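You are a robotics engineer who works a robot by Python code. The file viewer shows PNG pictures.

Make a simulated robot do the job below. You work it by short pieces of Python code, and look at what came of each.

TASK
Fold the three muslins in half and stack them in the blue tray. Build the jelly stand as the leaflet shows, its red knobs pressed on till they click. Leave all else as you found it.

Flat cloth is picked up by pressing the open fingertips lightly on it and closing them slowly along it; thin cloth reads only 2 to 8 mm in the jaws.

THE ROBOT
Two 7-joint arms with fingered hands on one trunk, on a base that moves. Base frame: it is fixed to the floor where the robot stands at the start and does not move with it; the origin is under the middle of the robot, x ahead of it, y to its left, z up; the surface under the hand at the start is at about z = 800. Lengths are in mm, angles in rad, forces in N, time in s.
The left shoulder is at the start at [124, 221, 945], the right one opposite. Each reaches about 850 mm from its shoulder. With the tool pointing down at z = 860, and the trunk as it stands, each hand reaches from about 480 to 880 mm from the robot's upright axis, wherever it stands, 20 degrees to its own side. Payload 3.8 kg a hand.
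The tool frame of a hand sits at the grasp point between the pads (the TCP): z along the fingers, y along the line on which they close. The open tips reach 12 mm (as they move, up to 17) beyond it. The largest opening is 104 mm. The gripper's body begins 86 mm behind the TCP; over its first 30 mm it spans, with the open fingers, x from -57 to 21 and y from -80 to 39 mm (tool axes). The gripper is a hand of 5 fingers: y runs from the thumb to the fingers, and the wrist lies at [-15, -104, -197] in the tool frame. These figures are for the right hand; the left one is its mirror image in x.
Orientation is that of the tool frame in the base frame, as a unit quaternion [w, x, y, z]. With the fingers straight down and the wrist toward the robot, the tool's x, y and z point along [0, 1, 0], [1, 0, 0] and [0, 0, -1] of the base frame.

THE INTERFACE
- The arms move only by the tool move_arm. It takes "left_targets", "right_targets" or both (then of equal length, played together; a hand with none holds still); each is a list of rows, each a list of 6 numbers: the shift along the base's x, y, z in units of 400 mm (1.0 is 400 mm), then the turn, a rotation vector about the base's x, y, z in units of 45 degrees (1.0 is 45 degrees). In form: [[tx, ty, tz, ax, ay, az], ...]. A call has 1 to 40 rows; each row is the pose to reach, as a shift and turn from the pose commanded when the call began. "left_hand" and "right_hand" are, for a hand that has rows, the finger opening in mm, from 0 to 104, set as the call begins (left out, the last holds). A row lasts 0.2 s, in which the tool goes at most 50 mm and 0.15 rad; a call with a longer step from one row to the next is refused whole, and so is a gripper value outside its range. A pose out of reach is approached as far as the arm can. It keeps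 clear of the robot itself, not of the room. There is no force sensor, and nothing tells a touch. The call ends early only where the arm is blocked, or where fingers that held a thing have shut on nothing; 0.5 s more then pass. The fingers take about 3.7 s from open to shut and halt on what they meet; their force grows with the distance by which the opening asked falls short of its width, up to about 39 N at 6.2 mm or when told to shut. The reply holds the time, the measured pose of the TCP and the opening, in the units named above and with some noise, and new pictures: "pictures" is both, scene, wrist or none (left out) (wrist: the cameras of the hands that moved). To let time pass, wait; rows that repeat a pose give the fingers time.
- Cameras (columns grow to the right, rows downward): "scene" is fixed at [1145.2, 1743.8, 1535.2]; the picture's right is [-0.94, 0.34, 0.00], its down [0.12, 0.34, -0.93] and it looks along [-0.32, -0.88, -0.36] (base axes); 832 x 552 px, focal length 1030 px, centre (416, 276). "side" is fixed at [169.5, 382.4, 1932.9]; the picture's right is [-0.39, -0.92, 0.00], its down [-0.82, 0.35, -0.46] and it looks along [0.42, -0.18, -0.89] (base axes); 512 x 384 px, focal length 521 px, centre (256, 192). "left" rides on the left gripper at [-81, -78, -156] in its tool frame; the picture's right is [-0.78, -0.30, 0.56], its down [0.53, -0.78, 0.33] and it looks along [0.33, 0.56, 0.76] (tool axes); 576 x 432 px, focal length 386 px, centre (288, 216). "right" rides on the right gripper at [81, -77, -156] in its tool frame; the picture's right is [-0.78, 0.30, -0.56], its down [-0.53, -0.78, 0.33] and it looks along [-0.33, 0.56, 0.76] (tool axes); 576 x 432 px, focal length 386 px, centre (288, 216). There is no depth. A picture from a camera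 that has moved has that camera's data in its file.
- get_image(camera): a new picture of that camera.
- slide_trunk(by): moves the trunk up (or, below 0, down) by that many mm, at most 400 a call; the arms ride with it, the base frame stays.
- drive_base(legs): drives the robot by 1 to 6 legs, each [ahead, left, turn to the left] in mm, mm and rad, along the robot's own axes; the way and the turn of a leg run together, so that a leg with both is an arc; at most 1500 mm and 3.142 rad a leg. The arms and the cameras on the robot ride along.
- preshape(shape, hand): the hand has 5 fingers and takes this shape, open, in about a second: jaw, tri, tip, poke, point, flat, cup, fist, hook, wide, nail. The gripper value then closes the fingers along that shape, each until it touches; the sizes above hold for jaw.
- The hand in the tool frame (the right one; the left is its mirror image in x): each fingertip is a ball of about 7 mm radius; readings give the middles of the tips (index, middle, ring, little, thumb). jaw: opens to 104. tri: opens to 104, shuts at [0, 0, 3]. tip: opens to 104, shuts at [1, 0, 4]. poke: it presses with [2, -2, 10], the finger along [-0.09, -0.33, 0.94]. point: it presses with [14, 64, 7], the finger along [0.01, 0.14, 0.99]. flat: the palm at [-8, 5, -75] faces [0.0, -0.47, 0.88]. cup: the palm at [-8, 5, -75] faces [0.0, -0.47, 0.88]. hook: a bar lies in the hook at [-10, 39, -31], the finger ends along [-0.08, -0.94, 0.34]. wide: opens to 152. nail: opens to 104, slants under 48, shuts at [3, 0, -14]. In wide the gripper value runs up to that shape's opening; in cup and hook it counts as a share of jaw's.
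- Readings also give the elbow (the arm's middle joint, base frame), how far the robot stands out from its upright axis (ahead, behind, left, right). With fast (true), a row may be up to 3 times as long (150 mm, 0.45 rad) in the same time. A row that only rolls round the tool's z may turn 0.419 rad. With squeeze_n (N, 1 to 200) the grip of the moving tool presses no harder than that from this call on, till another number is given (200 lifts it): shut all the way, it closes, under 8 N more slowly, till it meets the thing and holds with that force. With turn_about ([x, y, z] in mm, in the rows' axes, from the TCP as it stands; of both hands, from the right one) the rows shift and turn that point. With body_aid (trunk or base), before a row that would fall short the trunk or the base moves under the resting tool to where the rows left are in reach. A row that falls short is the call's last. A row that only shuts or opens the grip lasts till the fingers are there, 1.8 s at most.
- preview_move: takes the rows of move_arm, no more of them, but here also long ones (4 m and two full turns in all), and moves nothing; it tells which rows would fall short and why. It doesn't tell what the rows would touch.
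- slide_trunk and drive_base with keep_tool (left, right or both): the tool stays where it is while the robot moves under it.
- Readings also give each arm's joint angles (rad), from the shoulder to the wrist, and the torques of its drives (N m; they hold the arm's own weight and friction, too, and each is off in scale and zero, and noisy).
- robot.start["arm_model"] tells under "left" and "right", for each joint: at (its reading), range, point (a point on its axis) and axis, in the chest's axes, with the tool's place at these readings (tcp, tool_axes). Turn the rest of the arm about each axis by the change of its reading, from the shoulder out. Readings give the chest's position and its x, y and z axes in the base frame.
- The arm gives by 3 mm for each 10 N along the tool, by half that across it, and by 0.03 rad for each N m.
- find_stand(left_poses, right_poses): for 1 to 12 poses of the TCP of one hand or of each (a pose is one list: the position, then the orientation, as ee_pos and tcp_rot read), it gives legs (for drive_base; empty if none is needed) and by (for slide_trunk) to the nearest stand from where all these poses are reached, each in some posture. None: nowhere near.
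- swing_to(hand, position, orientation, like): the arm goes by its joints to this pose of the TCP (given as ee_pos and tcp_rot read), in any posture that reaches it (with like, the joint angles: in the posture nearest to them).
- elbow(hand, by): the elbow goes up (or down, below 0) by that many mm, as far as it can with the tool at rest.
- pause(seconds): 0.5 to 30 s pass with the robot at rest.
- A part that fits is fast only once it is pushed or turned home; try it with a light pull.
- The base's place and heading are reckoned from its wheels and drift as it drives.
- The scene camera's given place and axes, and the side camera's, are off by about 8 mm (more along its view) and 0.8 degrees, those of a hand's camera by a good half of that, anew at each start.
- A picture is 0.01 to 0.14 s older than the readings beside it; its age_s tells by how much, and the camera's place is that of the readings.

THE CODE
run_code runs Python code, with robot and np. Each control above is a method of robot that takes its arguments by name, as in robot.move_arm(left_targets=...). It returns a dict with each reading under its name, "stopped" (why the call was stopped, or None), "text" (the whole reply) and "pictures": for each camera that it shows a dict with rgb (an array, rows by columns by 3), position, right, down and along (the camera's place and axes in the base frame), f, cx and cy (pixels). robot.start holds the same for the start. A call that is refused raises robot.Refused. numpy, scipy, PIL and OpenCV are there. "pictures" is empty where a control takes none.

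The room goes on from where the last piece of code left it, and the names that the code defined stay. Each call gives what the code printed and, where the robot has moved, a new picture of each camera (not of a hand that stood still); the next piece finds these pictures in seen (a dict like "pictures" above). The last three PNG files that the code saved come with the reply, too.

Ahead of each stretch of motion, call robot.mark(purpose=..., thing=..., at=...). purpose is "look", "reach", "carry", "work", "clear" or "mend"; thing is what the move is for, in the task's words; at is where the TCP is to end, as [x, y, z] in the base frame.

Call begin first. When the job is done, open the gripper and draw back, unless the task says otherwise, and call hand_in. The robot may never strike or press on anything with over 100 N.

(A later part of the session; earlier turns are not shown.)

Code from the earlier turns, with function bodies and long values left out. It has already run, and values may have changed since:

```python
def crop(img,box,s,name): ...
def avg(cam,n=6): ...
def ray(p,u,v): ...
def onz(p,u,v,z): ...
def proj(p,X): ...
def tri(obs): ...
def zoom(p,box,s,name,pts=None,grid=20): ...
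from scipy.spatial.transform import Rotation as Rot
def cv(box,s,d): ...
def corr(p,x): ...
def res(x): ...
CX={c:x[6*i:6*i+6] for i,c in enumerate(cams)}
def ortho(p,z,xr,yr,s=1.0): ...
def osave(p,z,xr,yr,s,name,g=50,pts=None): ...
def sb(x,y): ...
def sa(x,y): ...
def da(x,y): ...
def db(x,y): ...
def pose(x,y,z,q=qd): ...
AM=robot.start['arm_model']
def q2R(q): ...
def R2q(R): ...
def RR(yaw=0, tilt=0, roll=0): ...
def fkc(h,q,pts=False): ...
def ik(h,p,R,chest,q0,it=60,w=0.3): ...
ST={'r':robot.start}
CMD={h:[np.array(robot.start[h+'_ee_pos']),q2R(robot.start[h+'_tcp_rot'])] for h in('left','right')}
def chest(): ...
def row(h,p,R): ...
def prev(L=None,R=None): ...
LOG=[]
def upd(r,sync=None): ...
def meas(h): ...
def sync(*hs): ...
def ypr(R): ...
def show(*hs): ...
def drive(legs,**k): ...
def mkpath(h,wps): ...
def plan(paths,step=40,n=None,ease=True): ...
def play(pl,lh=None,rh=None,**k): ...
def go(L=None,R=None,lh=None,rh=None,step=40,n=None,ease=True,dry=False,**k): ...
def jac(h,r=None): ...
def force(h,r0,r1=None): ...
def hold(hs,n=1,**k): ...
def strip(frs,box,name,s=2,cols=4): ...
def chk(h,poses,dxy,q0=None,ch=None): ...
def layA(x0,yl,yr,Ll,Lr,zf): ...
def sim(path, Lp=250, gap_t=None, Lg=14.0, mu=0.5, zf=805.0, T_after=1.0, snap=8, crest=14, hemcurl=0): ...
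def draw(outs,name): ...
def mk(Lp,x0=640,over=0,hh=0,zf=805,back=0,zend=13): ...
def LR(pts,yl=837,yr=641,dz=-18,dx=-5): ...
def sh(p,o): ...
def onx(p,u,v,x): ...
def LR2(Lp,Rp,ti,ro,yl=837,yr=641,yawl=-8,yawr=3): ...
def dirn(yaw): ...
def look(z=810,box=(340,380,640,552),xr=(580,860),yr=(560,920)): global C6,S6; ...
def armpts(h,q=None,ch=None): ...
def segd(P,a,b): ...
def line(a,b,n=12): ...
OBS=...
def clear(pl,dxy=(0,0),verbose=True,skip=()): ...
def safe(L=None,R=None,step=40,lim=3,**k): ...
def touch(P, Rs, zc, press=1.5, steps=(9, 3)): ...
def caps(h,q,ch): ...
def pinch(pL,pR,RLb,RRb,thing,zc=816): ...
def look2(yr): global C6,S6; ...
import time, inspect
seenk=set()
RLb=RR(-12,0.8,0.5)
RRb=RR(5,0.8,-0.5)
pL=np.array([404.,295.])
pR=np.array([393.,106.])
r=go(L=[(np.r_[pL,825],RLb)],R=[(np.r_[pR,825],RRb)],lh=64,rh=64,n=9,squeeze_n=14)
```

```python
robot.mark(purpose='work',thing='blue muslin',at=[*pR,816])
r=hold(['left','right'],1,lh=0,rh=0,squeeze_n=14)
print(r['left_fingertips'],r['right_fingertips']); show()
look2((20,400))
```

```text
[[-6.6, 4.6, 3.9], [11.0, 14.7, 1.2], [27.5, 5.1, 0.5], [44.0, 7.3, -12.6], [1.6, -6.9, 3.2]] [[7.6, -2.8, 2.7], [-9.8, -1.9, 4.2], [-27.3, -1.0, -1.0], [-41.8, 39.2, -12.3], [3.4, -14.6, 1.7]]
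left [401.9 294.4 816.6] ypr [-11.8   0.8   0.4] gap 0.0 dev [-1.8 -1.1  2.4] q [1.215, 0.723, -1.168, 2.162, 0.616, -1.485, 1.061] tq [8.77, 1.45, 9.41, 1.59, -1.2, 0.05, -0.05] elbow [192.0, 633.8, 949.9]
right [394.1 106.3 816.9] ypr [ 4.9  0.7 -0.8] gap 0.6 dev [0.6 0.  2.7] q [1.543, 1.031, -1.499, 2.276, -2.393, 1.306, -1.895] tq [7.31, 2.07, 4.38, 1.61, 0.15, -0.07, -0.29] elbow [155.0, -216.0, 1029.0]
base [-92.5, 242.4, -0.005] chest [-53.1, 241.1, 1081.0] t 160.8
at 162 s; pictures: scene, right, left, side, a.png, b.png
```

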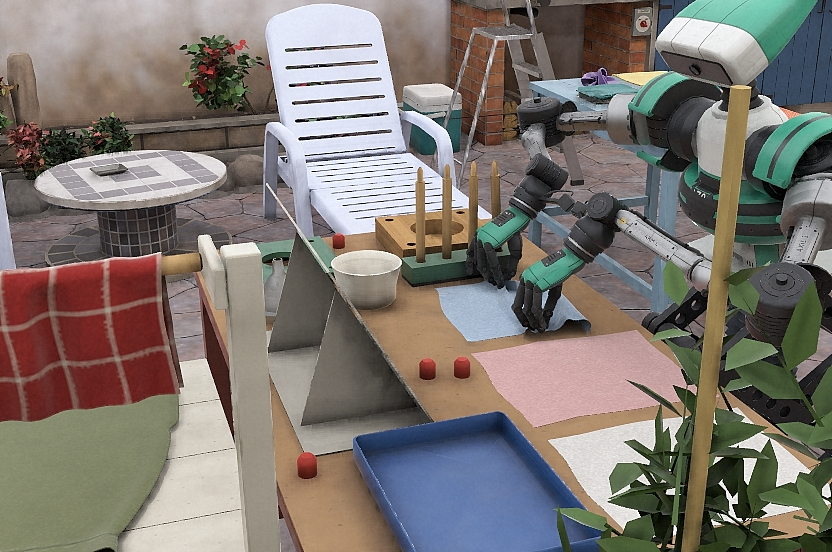

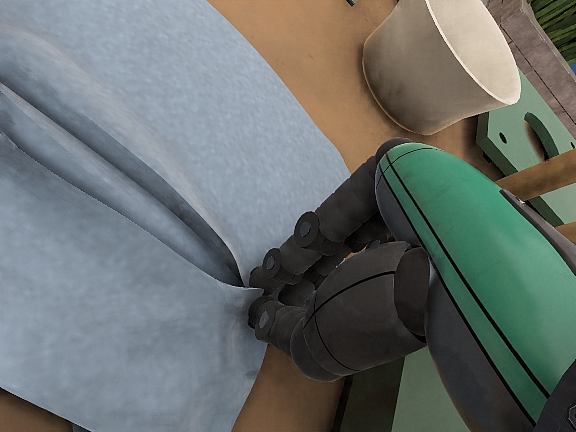

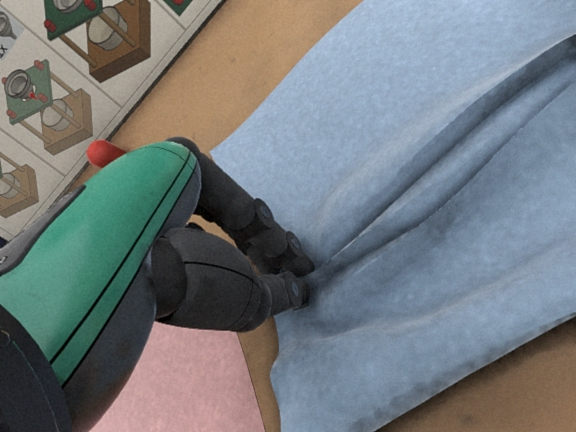

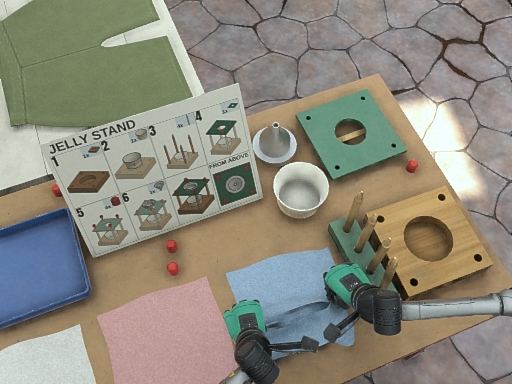

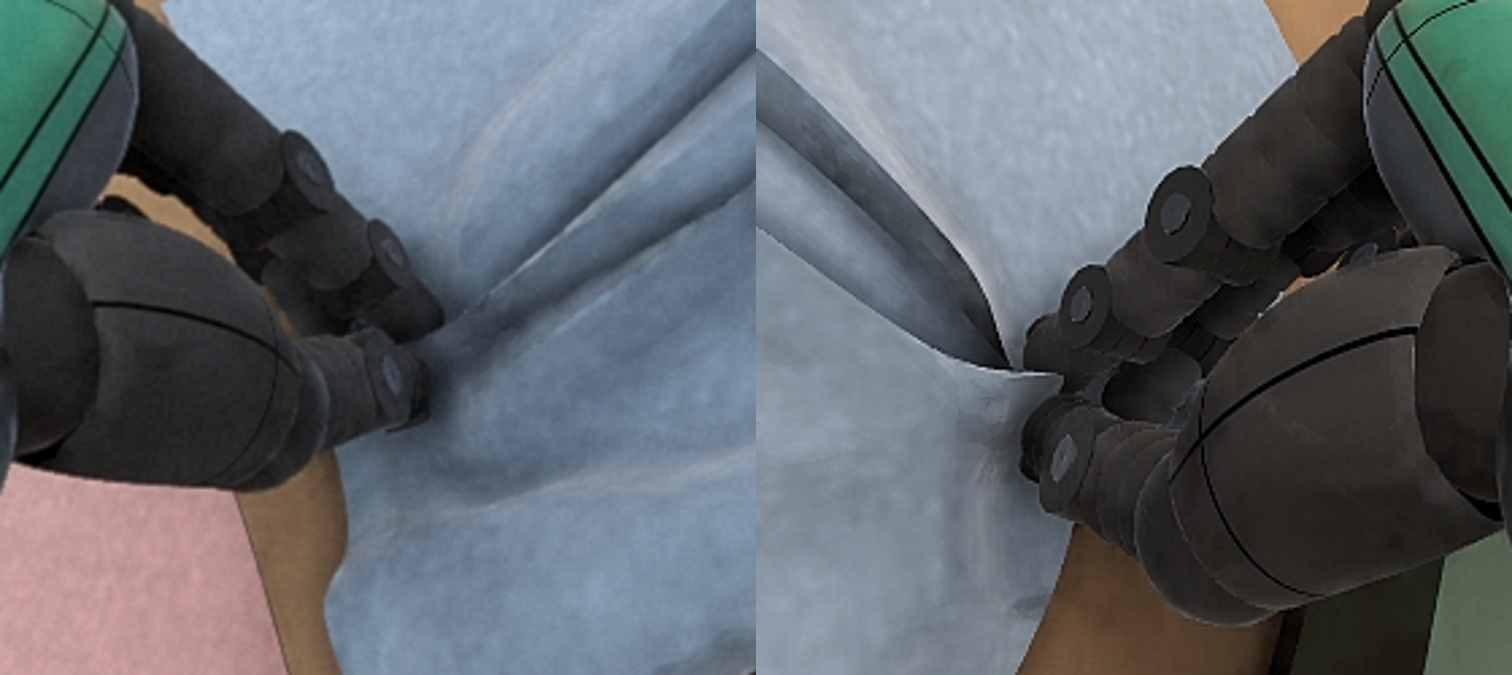

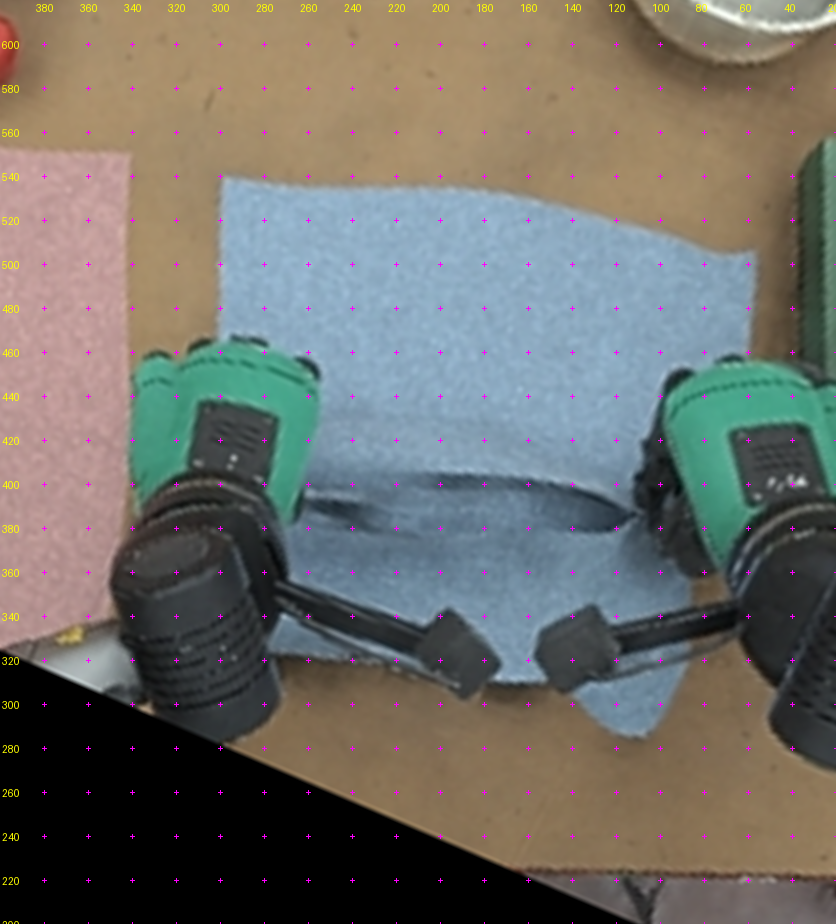

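```python
robot.mark(purpose='carry',thing='blue muslin',at=[385,110,990])
r=play({h:[(CMD[h][0]+[0,0,z],CMD[h][1]) for z in (6,16,30,45)] for h in('left','right')},squeeze_n=11)
print(r['left_fingertips'],r['right_fingertips']); show()
look2((20,400))
```

```text
[[-6.6, 5.4, 4.2], [11.0, 14.7, 1.2], [26.9, 4.2, 1.6], [42.7, 5.8, -12.0], [3.5, -3.3, 3.2]] [[3.9, -1.5, 2.8], [-10.9, -1.7, 3.3], [-27.3, -1.0, -1.0], [-42.9, 32.3, -11.9], [-0.1, -13.5, 1.8]]
left [403.4 294.9 859.9] ypr [-11.8   0.8   0.5] gap 0.0 dev [-0.3 -0.6  0.7] q [1.278, 0.703, -1.098, 2.182, 0.709, -1.573, 1.038] tq [10.41, 0.36, 10.87, 2.05, -0.93, 0.03, -0.04] elbow [201.9, 630.1, 963.1]
right [393.5 106.3 859.9] ypr [ 4.9  0.4 -0.7] gap 0.0 dev [0.  0.  0.7] q [1.614, 1.035, -1.428, 2.297, -2.265, 1.377, -1.937] tq [10.63, 1.08, 7.26, 0.13, -0.65, -0.04, -0.29] elbow [157.7, -216.9, 1042.9]
base [-92.5, 242.4, -0.005] chest [-51.8, 240.9, 1081.0] t 162.9
at 163 s; pictures: scene, right, left, side, a.png, b.png
```

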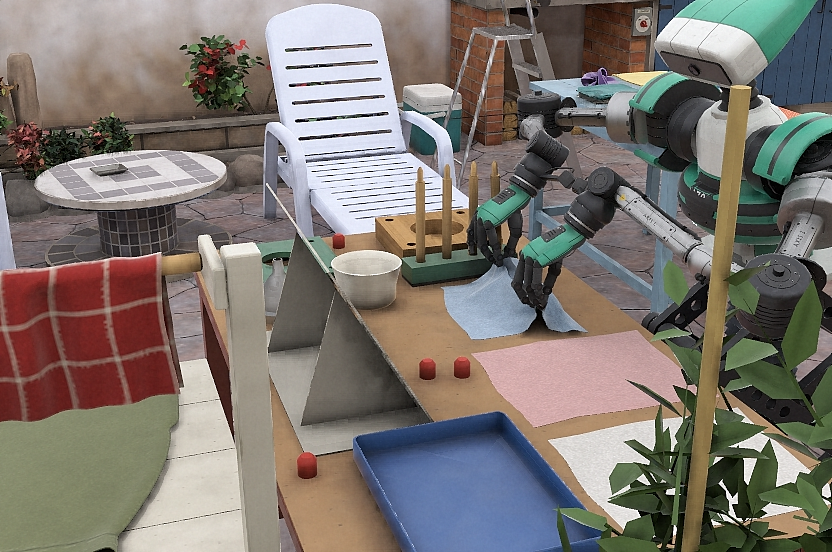

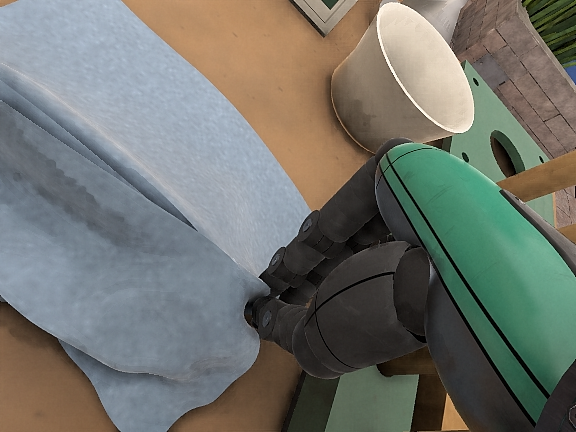

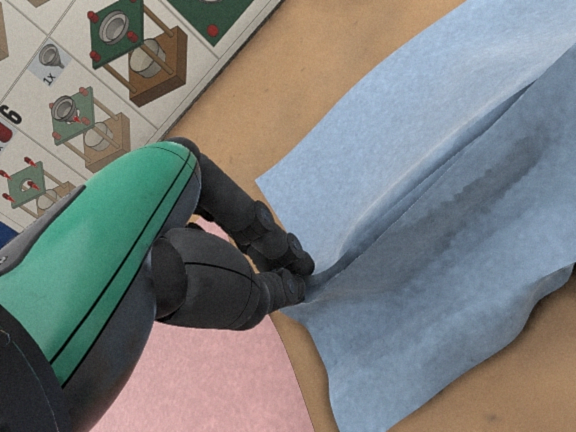

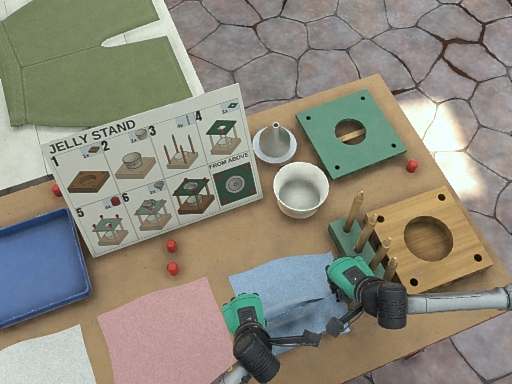

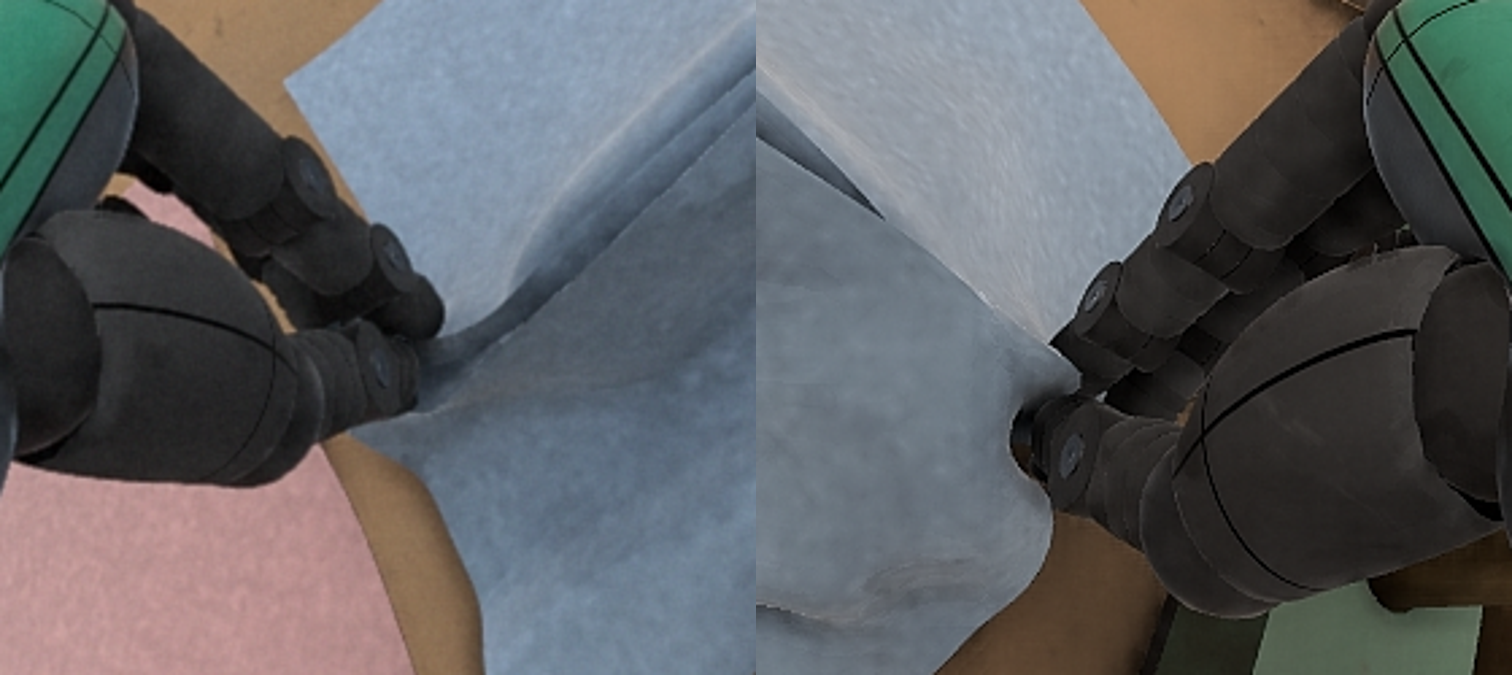

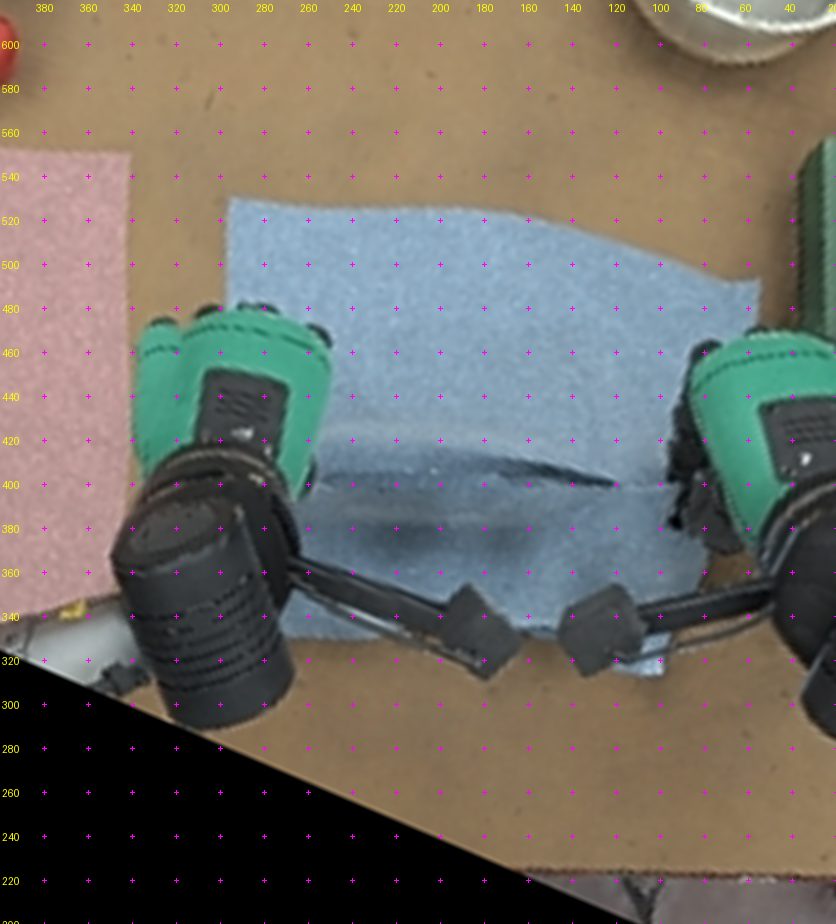

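```python
L=[(np.array([403.,302,930]),RLb),(np.array([405.,312,1005]),RLb)]
R=[(np.array([398.,114,930]),RRb),(np.array([405.,124,1005]),RRb)]
if safe(L=L,R=R,step=25):
    r=go(L=L,R=R,step=25)
    print(r['left_fingertips'],r['right_fingertips']); show()
time.sleep(1.5)
S6={c:avg(c,2) for c in ['left','right','scene','side']}
C6={c:corr(S6[c],CX[c]) for c in S6}
zoom(S6['scene'],(420,140,640,380),4,'a.png')
```

```text
clear {('right', 'posts'): (28, 'palm_o', 0), 'LR': (9, 'cam', 'cam', 3)} ikerr {'left': np.float64(0.0), 'right': np.float64(0.0)} {'left': array([ 1.65,  0.7 , -1.01,  2.11,  1.1 , -1.73,  1.  ]), 'right': array([ 1.94,  0.91, -1.31,  2.15, -1.9 ,  1.57, -2.02])}
[[-6.6, 5.4, 4.2], [10.9, 15.2, 3.0], [26.9, 4.2, 1.6], [42.7, 5.8, -12.0], [3.5, -3.3, 3.2]] [[3.9, -1.5, 2.8], [-10.2, -3.2, 2.4], [-27.3, -1.0, -1.0], [-42.6, 32.1, -11.4], [-0.1, -13.5, 1.8]]
left [ 405.   311.2 1004.8] ypr [-11.9   0.8   0.5] gap 0.0 dev [ 0.  -0.8 -0.2] q [1.545, 0.637, -0.892, 2.105, 1.021, -1.813, 0.955] tq [11.35, -0.21, 10.96, 0.18, -0.7, 0.12, -0.03] elbow [233.1, 617.0, 1027.0]
right [ 404.6  124.5 1004.8] ypr [ 5.1  0.5 -0.4] gap 0.0 dev [-0.4  0.5 -0.2] q [1.874, 0.89, -1.232, 2.147, -1.918, 1.607, -2.039] tq [11.96, 0.5, 7.27, -0.93, -0.66, -0.29, -0.2] elbow [189.1, -190.1, 1097.1]
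base [-92.5, 242.4, -0.005] chest [-51.9, 241.0, 1081.3] t 165.0
at 167 s; pictures: scene, right, left, side, a.png
```

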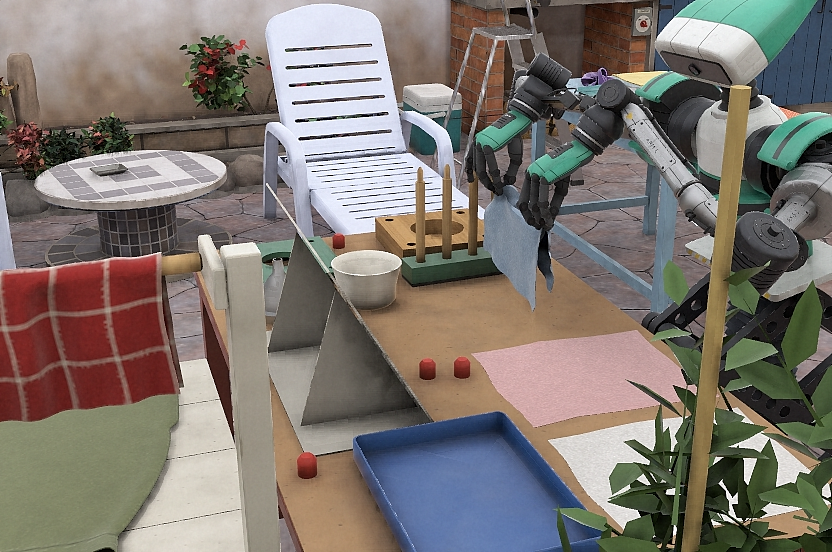

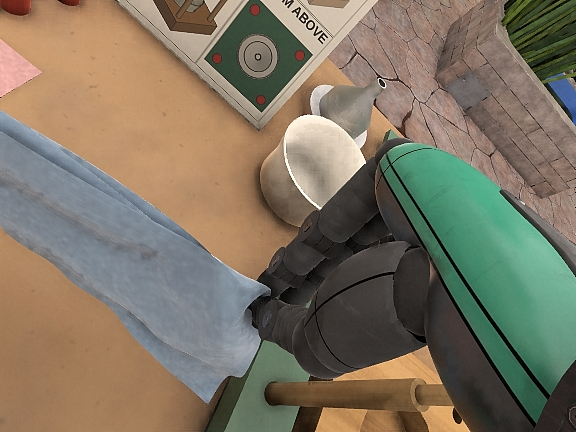

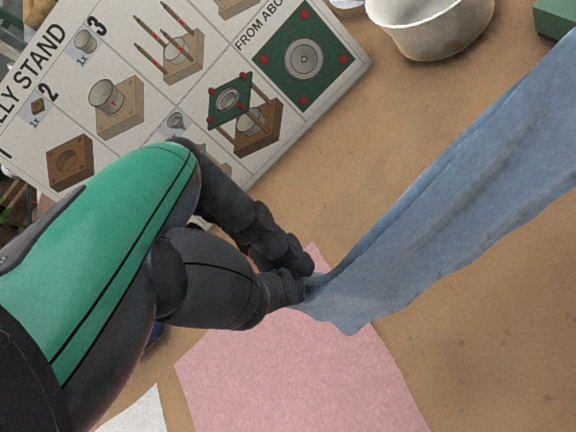

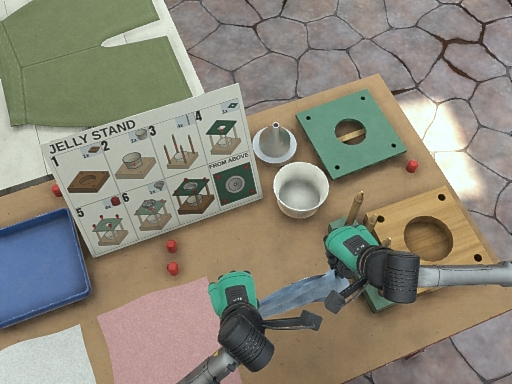

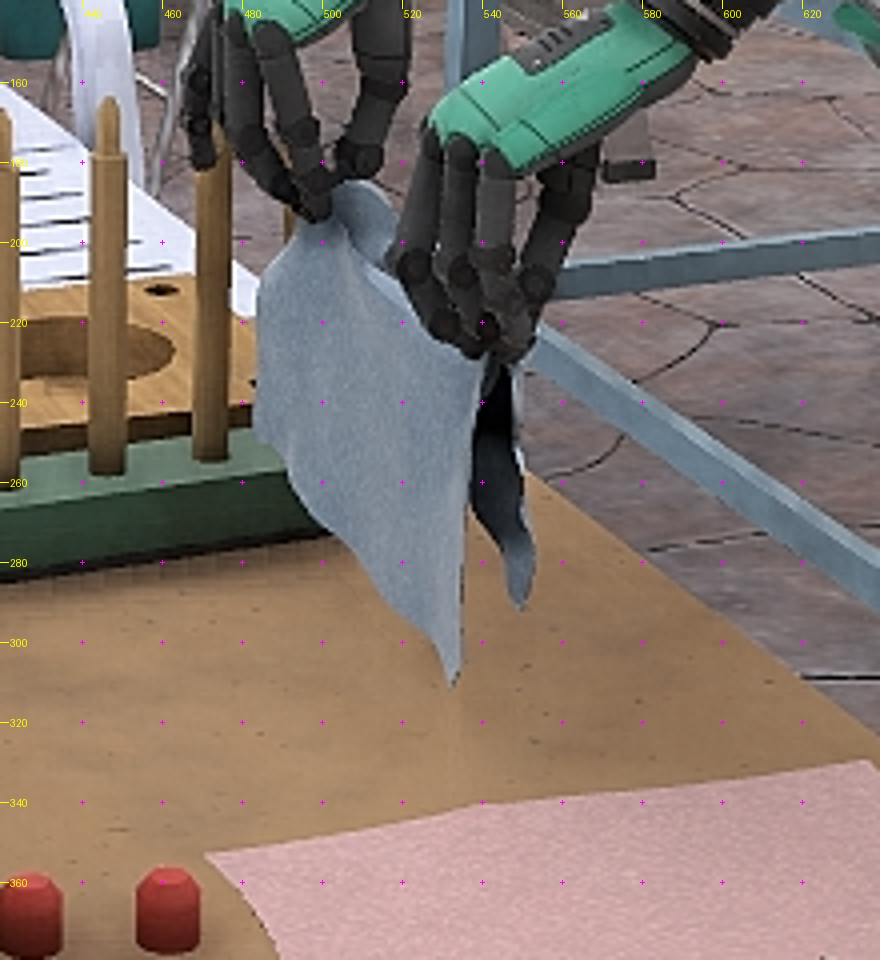

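```python
def ony(p,u,v,y):
    d=np.array(p['along'])+np.array(p['right'])*(u-p['cx'])/p['f']+np.array(p['down'])*(v-p['cy'])/p['f']
    o=np.array(p['position']); return o+d*(y-o[1])/d[1]
for n,(u,v,y) in dict(Lfar=(532.5,311,318),Lnear=(550,292,318),Lgrip=(542,228,308),Rfar=(483,249,80),Rgrip=(501,193,112)).items():
    print(n,ony(C6['scene'],u,v,y).round(0))
zoom(S6['right'],(0,100,330,432),3,'b.png'); zoom(S6['left'],(260,0,576,360),3,'c.png')
```

```text
Lfar [430. 318. 845.]
Lnear [399. 318. 875.]
Lgrip [413. 308. 987.]
Rfar [417.  80. 873.]
Rgrip [398. 112. 989.]
at 167 s; pictures: b.png, c.png
```

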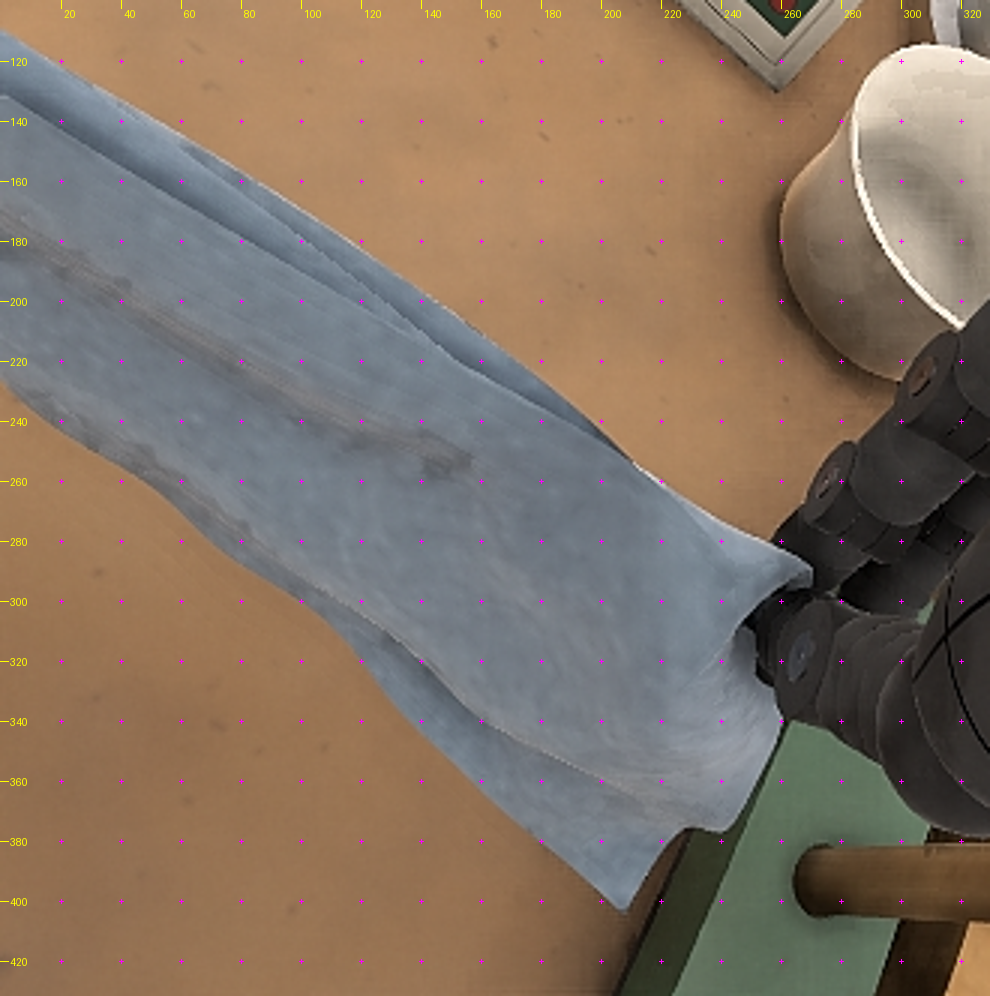

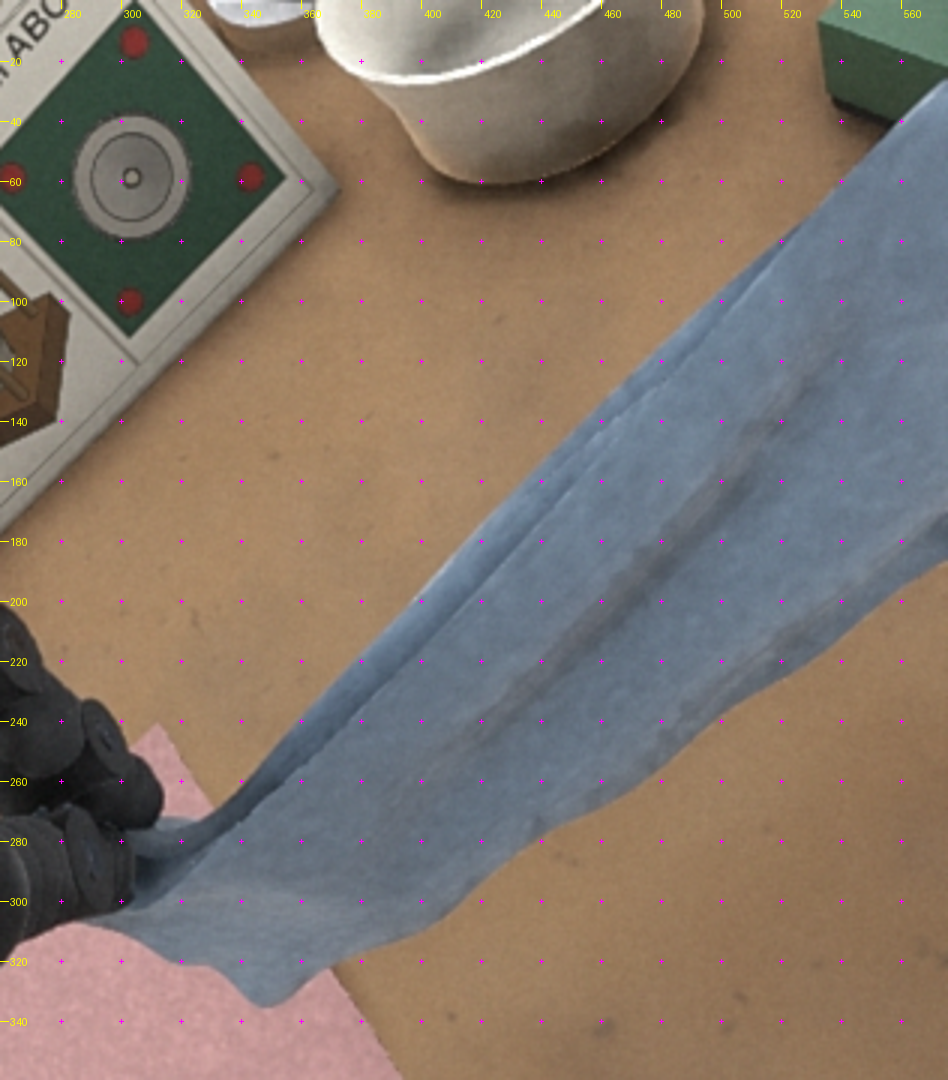

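```python
print(onx(C6['right'],207,402,385).round(0), onx(C6['right'],207,402,375).round(0), tri([(C6['left'],348,335),(C6['scene'],550,292)]))
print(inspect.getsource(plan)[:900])
print([ (j['range']) for j in robot.start['arm_model']['right']['joints']] if 'joints' in robot.start['arm_model']['right'] else robot.start['arm_model']['right'].keys())
def laypath(yL,yR,xe=674,ze=838,dz=0,te=35):
    pts=[(700,1005+dz,18),(846,1003+dz,32),(842,972+dz,34),(805,950+dz,te),(755,922+dz,te),(705,878+dz,te),(xe,ze+dz,te)]
    L=[(np.array([x+4,yL,z]),RR(-12,t,0.5)) for x,z,t in pts]; R=[(np.array([x-4,yR,z]),RR(5,t,-0.5)) for x,z,t in pts]
    return L,R
L,R=laypath(838,651)
sv={h:list(CMD[h]) for h in CMD}
for by in (621,660,700,740):
    d=np.array([-17+92.5,by-242.4,0])
    for h in CMD: CMD[h]=[sv[h][0]+d,sv[h][1]]
    pl=plan({'left':L,'right':R},40)
    print(by,len(pl['left'])); clear(pl,dxy=d[:2])
for h in CMD: CMD[h]=sv[h]
```

```text
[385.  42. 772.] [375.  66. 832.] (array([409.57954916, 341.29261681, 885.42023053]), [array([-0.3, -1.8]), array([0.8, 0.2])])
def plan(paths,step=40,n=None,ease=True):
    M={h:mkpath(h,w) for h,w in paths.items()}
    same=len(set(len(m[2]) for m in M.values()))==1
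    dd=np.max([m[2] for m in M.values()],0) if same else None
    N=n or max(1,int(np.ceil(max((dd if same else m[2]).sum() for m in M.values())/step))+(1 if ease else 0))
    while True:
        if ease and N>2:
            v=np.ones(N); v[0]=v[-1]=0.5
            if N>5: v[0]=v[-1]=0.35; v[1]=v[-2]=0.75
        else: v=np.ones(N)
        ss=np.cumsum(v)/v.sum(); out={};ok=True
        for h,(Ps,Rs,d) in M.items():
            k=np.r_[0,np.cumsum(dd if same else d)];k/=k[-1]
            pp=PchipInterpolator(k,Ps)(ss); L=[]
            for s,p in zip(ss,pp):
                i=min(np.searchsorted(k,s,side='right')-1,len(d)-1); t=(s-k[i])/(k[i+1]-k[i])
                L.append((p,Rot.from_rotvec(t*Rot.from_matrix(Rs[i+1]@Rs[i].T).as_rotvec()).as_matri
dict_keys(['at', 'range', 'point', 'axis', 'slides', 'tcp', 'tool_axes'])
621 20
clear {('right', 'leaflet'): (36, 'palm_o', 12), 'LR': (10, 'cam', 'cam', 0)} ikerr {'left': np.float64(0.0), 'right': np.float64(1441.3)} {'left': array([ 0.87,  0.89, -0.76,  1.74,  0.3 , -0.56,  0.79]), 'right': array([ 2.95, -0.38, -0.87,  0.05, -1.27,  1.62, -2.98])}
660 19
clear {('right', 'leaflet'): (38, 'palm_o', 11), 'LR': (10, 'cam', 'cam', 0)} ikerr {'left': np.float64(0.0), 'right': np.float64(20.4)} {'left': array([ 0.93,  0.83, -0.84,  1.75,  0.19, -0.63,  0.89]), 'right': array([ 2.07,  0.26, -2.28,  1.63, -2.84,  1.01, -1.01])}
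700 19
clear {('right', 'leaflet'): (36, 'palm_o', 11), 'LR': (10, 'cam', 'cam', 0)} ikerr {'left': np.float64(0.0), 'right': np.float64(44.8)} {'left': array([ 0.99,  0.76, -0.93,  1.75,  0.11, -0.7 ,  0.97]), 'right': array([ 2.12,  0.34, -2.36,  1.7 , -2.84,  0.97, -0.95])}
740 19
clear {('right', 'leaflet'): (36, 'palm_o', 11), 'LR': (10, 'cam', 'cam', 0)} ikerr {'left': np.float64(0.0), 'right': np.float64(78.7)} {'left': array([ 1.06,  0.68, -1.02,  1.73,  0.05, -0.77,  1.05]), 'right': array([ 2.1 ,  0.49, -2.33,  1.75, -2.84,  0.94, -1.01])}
at 167 s; pictures: none, as the robot has not moved
```

```python
for h in('left','right'): print(h,np.array(robot.start['arm_model'][h]['range']).round(2).tolist(), robot.start[h+'_joint angles'])
```

```text
left [[-1.15, 2.97], [-0.4, 2.57], [-2.57, 2.57], [0.03, 2.51], [-2.86, 2.86], [-2.01, 2.01], [-3.0, 3.0]] [2.688, 1.208, -1.408, 1.813, 1.639, -1.772, 0.609]
right [[-1.15, 2.97], [-0.4, 2.57], [-2.57, 2.57], [0.03, 2.51], [-2.86, 2.86], [-2.01, 2.01], [-3.0, 3.0]] [2.838, 0.761, -1.374, 1.691, -1.377, 1.894, -2.166]
at 167 s; pictures: none, as the robot has not moved
```

```python
from scipy.optimize import least_squares
def ikb(h,p,R,ch,q0,wq=0.01,mg=0.05):
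    cp,cR=ch; pp=cR.T@(np.array(p,float)-cp);RRr=cR.T@R; rg=np.array(AM[h]['range']); q0=np.clip(q0,rg[:,0]+mg+1e-3,rg[:,1]-mg-1e-3)
    def f(q):
        T,RT=fkc(h,q); return np.r_[(pp-T)/300,Rot.from_matrix(RRr@RT.T).as_rotvec(),wq*(q-q0)]
    s=least_squares(f,q0,bounds=(rg[:,0]+mg,rg[:,1]-mg),max_nfev=60)
    e=f(s.x); return s.x,300*(np.linalg.norm(e[:3])+np.linalg.norm(e[3:6]))
cp,cR=chest()
for by in (600,640):
  for te in (24,30,35):
    ch=(cp+[-17+92.5,by-242.4,0],cR); q=np.array(ST['r']['right_joint angles']); out=[]
    for x,z,t in [(600,1005,10),(700,1005,18),(842,1003,te),(838,972,te),(801,950,te),(751,922,te),(701,878,te),(670,838,te)]:
        q,e=ikb('right',[x,651,z],RR(5,t,-0.5),ch,q); out.append((x,round(e,1),q[[3,4,5]].round(2).tolist(),caps('right',q,ch)['elbow'][0].round(0).tolist()))
    print(by,te); [print('   ',o) for o in out[2:]]
```

```text
600 24
    (842, np.float64(41.7), [0.19, -2.26, 0.68], [334.0, 492.0, 1065.0])
    (838, np.float64(34.4), [0.19, -2.29, 0.65], [333.0, 492.0, 1052.0])
    (801, np.float64(0.2), [0.47, -2.38, 0.76], [345.0, 456.0, 1041.0])
    (751, np.float64(0.1), [1.01, -2.56, 0.95], [353.0, 381.0, 1024.0])
    (701, np.float64(0.0), [1.3, -2.7, 1.06], [347.0, 345.0, 1002.0])
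    (670, np.float64(0.0), [1.43, -2.8, 1.11], [339.0, 331.0, 983.0])
600 30
    (842, np.float64(24.6), [0.2, -2.34, 0.6], [334.0, 491.0, 1058.0])
    (838, np.float64(18.2), [0.19, -2.37, 0.57], [333.0, 492.0, 1045.0])
    (801, np.float64(0.2), [0.69, -2.56, 0.76], [351.0, 423.0, 1033.0])
    (751, np.float64(0.1), [1.1, -2.71, 0.94], [352.0, 367.0, 1020.0])
    (701, np.float64(0.1), [1.36, -2.81, 1.05], [347.0, 335.0, 1010.0])
    (670, np.float64(0.1), [1.47, -2.81, 1.07], [350.0, 327.0, 1033.0])
600 35
    (842, np.float64(12.3), [0.2, -2.43, 0.53], [334.0, 490.0, 1051.0])
    (838, np.float64(6.9), [0.19, -2.47, 0.5], [332.0, 491.0, 1038.0])
    (801, np.float64(0.2), [0.79, -2.72, 0.75], [352.0, 407.0, 1029.0])
    (751, np.float64(0.1), [1.16, -2.81, 0.92], [353.0, 358.0, 1027.0])
    (701, np.float64(0.1), [1.4, -2.81, 1.01], [354.0, 336.0, 1058.0])
    (670, np.float64(0.1), [1.49, -2.81, 1.06], [355.0, 345.0, 1080.0])
640 24
    (842, np.float64(25.3), [0.2, -2.23, 0.68], [340.0, 517.0, 1067.0])
    (838, np.float64(17.8), [0.19, -2.25, 0.64], [339.0, 518.0, 1054.0])
    (801, np.float64(0.2), [0.71, -2.43, 0.81], [354.0, 444.0, 1035.0])
    (751, np.float64(0.1), [1.13, -2.58, 0.96], [350.0, 385.0, 1016.0])
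    (701, np.float64(0.0), [1.41, -2.72, 1.06], [339.0, 351.0, 993.0])
    (670, np.float64(0.0), [1.52, -2.81, 1.09], [330.0, 336.0, 978.0])
640 30
    (842, np.float64(7.7), [0.21, -2.3, 0.59], [340.0, 515.0, 1060.0])
    (838, np.float64(1.1), [0.19, -2.33, 0.55], [338.0, 518.0, 1046.0])
    (801, np.float64(0.2), [0.86, -2.61, 0.79], [353.0, 421.0, 1026.0])
    (751, np.float64(0.1), [1.22, -2.75, 0.94], [347.0, 373.0, 1008.0])
    (701, np.float64(0.1), [1.46, -2.81, 1.02], [341.0, 339.0, 1015.0])
    (670, np.float64(0.1), [1.56, -2.81, 1.02], [345.0, 336.0, 1052.0])
640 35
    (842, np.float64(0.4), [0.43, -2.47, 0.59], [350.0, 480.0, 1051.0])
    (838, np.float64(0.1), [0.52, -2.57, 0.59], [351.0, 465.0, 1036.0])
    (801, np.float64(0.1), [0.94, -2.74, 0.77], [353.0, 406.0, 1024.0])
    (751, np.float64(0.1), [1.27, -2.81, 0.9], [349.0, 361.0, 1031.0])
    (701, np.float64(0.2), [1.49, -2.81, 0.97], [348.0, 346.0, 1080.0])
    (670, np.float64(0.1), [1.59, -2.81, 1.0], [350.0, 368.0, 1115.0])
at 167 s; pictures: none, as the robot has not moved
```

```python
def pose(p,R): return [float(x) for x in p]+[float(x) for x in R2q(R)]
L,R=laypath(838,651,te=33)
f=robot.find_stand(left_poses=[pose(*a) for a in L],right_poses=[pose(*a) for a in R])
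print(f['text'] if f else f)
zoom(avg('scene',2),(560,200,832,552),3,'a.png')
```

```text
legs: [[150.0, 375.0, 0.0]]
by: 0.0
at 167 s; pictures: scene, side, a.png
```

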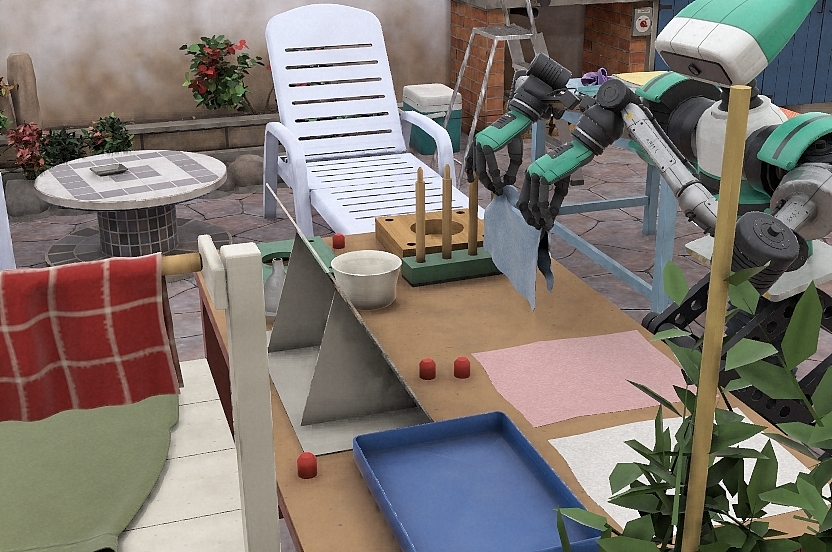

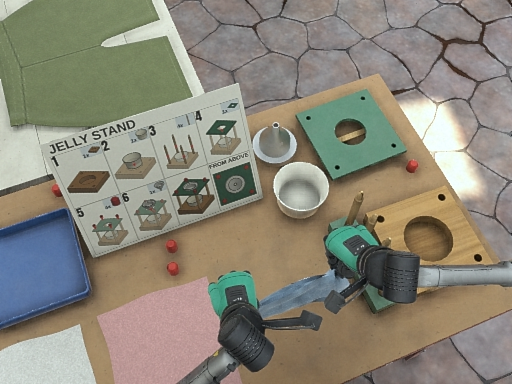

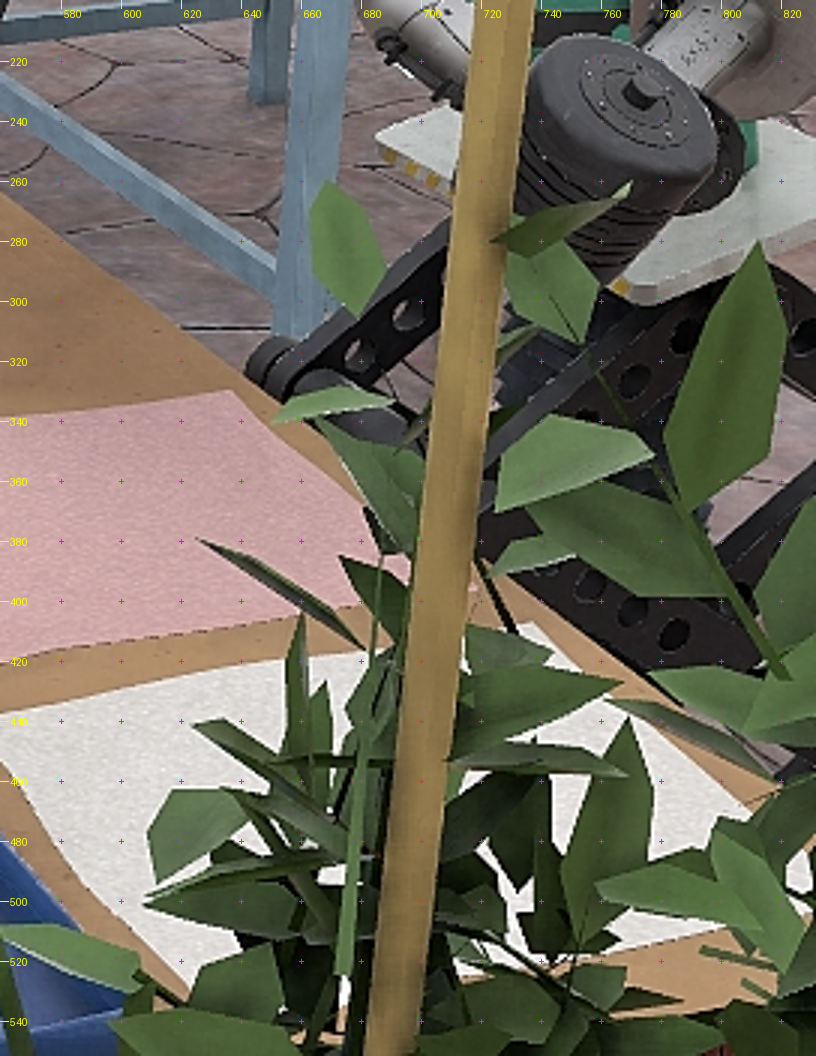

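```python
def driveto(x,y,th=0.0,**k):
    bx,by,bt=ST['r']['robot x, y, heading']; c,s=np.cos(bt),np.sin(bt); dx,dy=x-bx,y-by
    return drive([[float(c*dx+s*dy),float(-s*dx+c*dy),float(th-bt) if abs(th-bt)>0.015 else 0.0]],**k)
robot.mark(purpose='carry',thing='blue muslin',at=[670,651,838])
r=driveto(-2,621); show(); print(r['left_fingertips'],r['right_fingertips'])
L,R=laypath(838,651,te=33)
go(L=L,R=R,dry=True)
```

```text
left [ 497.6  690.2 1005. ] ypr [-12.2   0.8   0.5] gap 0.0 dev [0. 0. 0.] q [1.545, 0.637, -0.89, 2.107, 1.019, -1.815, 0.956] tq [11.18, 0.27, 10.86, 0.51, -0.71, 0.21, -0.02] elbow [327.0, 996.1, 1027.1]
right [ 496.7  503.1 1005. ] ypr [ 4.6  0.5 -0.5] gap 0.0 dev [0. 0. 0.] q [1.874, 0.892, -1.232, 2.147, -1.918, 1.607, -2.039] tq [11.32, -0.11, 6.86, -1.13, -0.65, -0.27, -0.2] elbow [278.9, 188.9, 1096.9]
base [2.4, 620.6, -0.01] chest [40.3, 622.5, 1081.1] t 169.8
[[-6.6, 5.4, 4.2], [10.9, 15.2, 3.0], [26.9, 4.2, 1.6], [42.7, 5.8, -12.0], [3.5, -3.3, 3.2]] [[3.9, -1.5, 2.8], [-10.2, -3.2, 2.4], [-27.3, -1.0, -1.0], [-42.6, 32.1, -11.4], [-0.1, -13.5, 1.8]]
20 rows: every row is in reach
left fingertips at the last pose, as now bent (base frame): [[683.0, 831.0, 836.0], [694.0, 846.0, 844.0], [687.0, 863.0, 840.0], [685.0, 880.0, 852.0], [677.0, 842.0, 833.0]]
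right fingertips at the last pose, as now bent (base frame): [[670.0, 654.0, 835.0], [670.0, 640.0, 834.0], [671.0, 623.0, 838.0], [693.0, 610.0, 866.0], [659.0, 649.0, 829.0]]
at 170 s; pictures: scene, right, left, side
```

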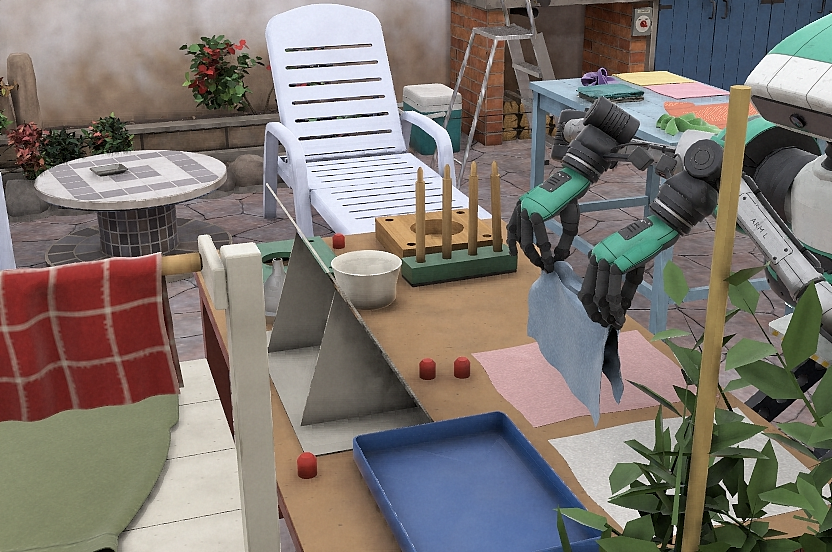

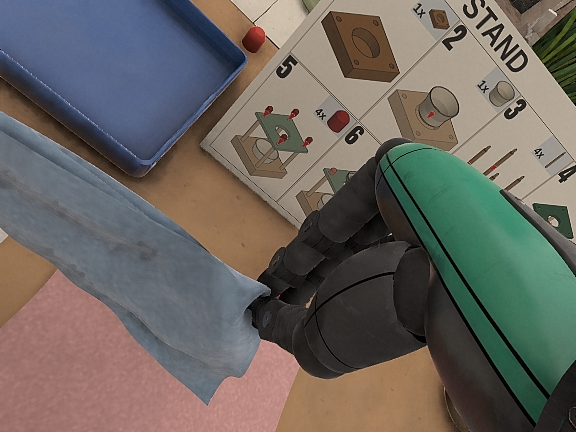

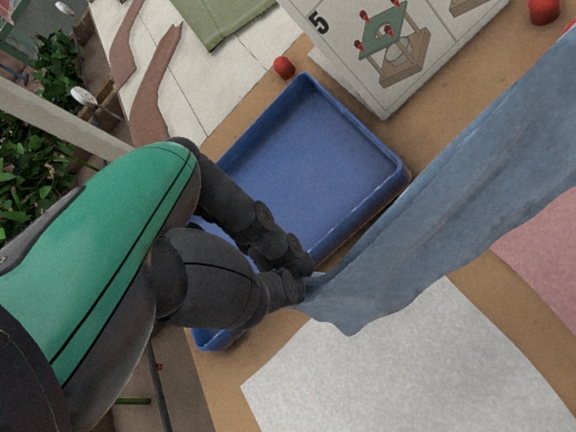

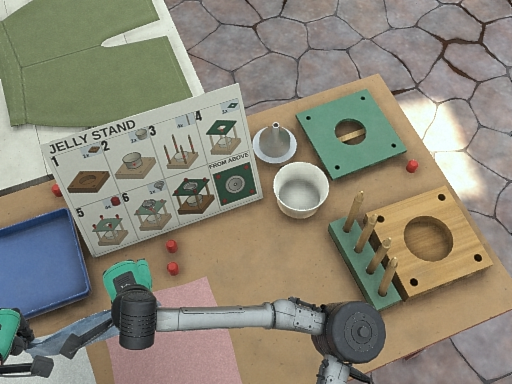

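```python
S6={c:avg(c,2) for c in ['left','right']}
C6={c:corr(S6[c],CX[c]) for c in S6}
osave(C6['left'],835,(560,900),(540,920),2.2,'a.png',g=20)
osave(C6['right'],835,(560,900),(540,920),2.2,'b.png',g=20)
L,R=laypath(838,651,te=33)
L=[(np.array([590,800,1005.]),RR(-12,8,.5))]+L; R=[(np.array([584,613,1005.]),RR(5,8,-.5))]+R
print(safe(L=L,R=R,step=30))
```

```text
clear {('right', 'leaflet'): (36, 'palm_o', 14), 'LR': (9, 'cam', 'cam', 0)} ikerr {'left': np.float64(0.0), 'right': np.float64(0.8)} {'left': array([ 0.89,  0.95, -0.8 ,  1.81,  0.31, -0.61,  0.84]), 'right': array([ 1.95,  0.25, -2.11,  1.61, -2.84,  1.09, -1.18])}
True
at 171 s; pictures: scene, side, a.png, b.png
```

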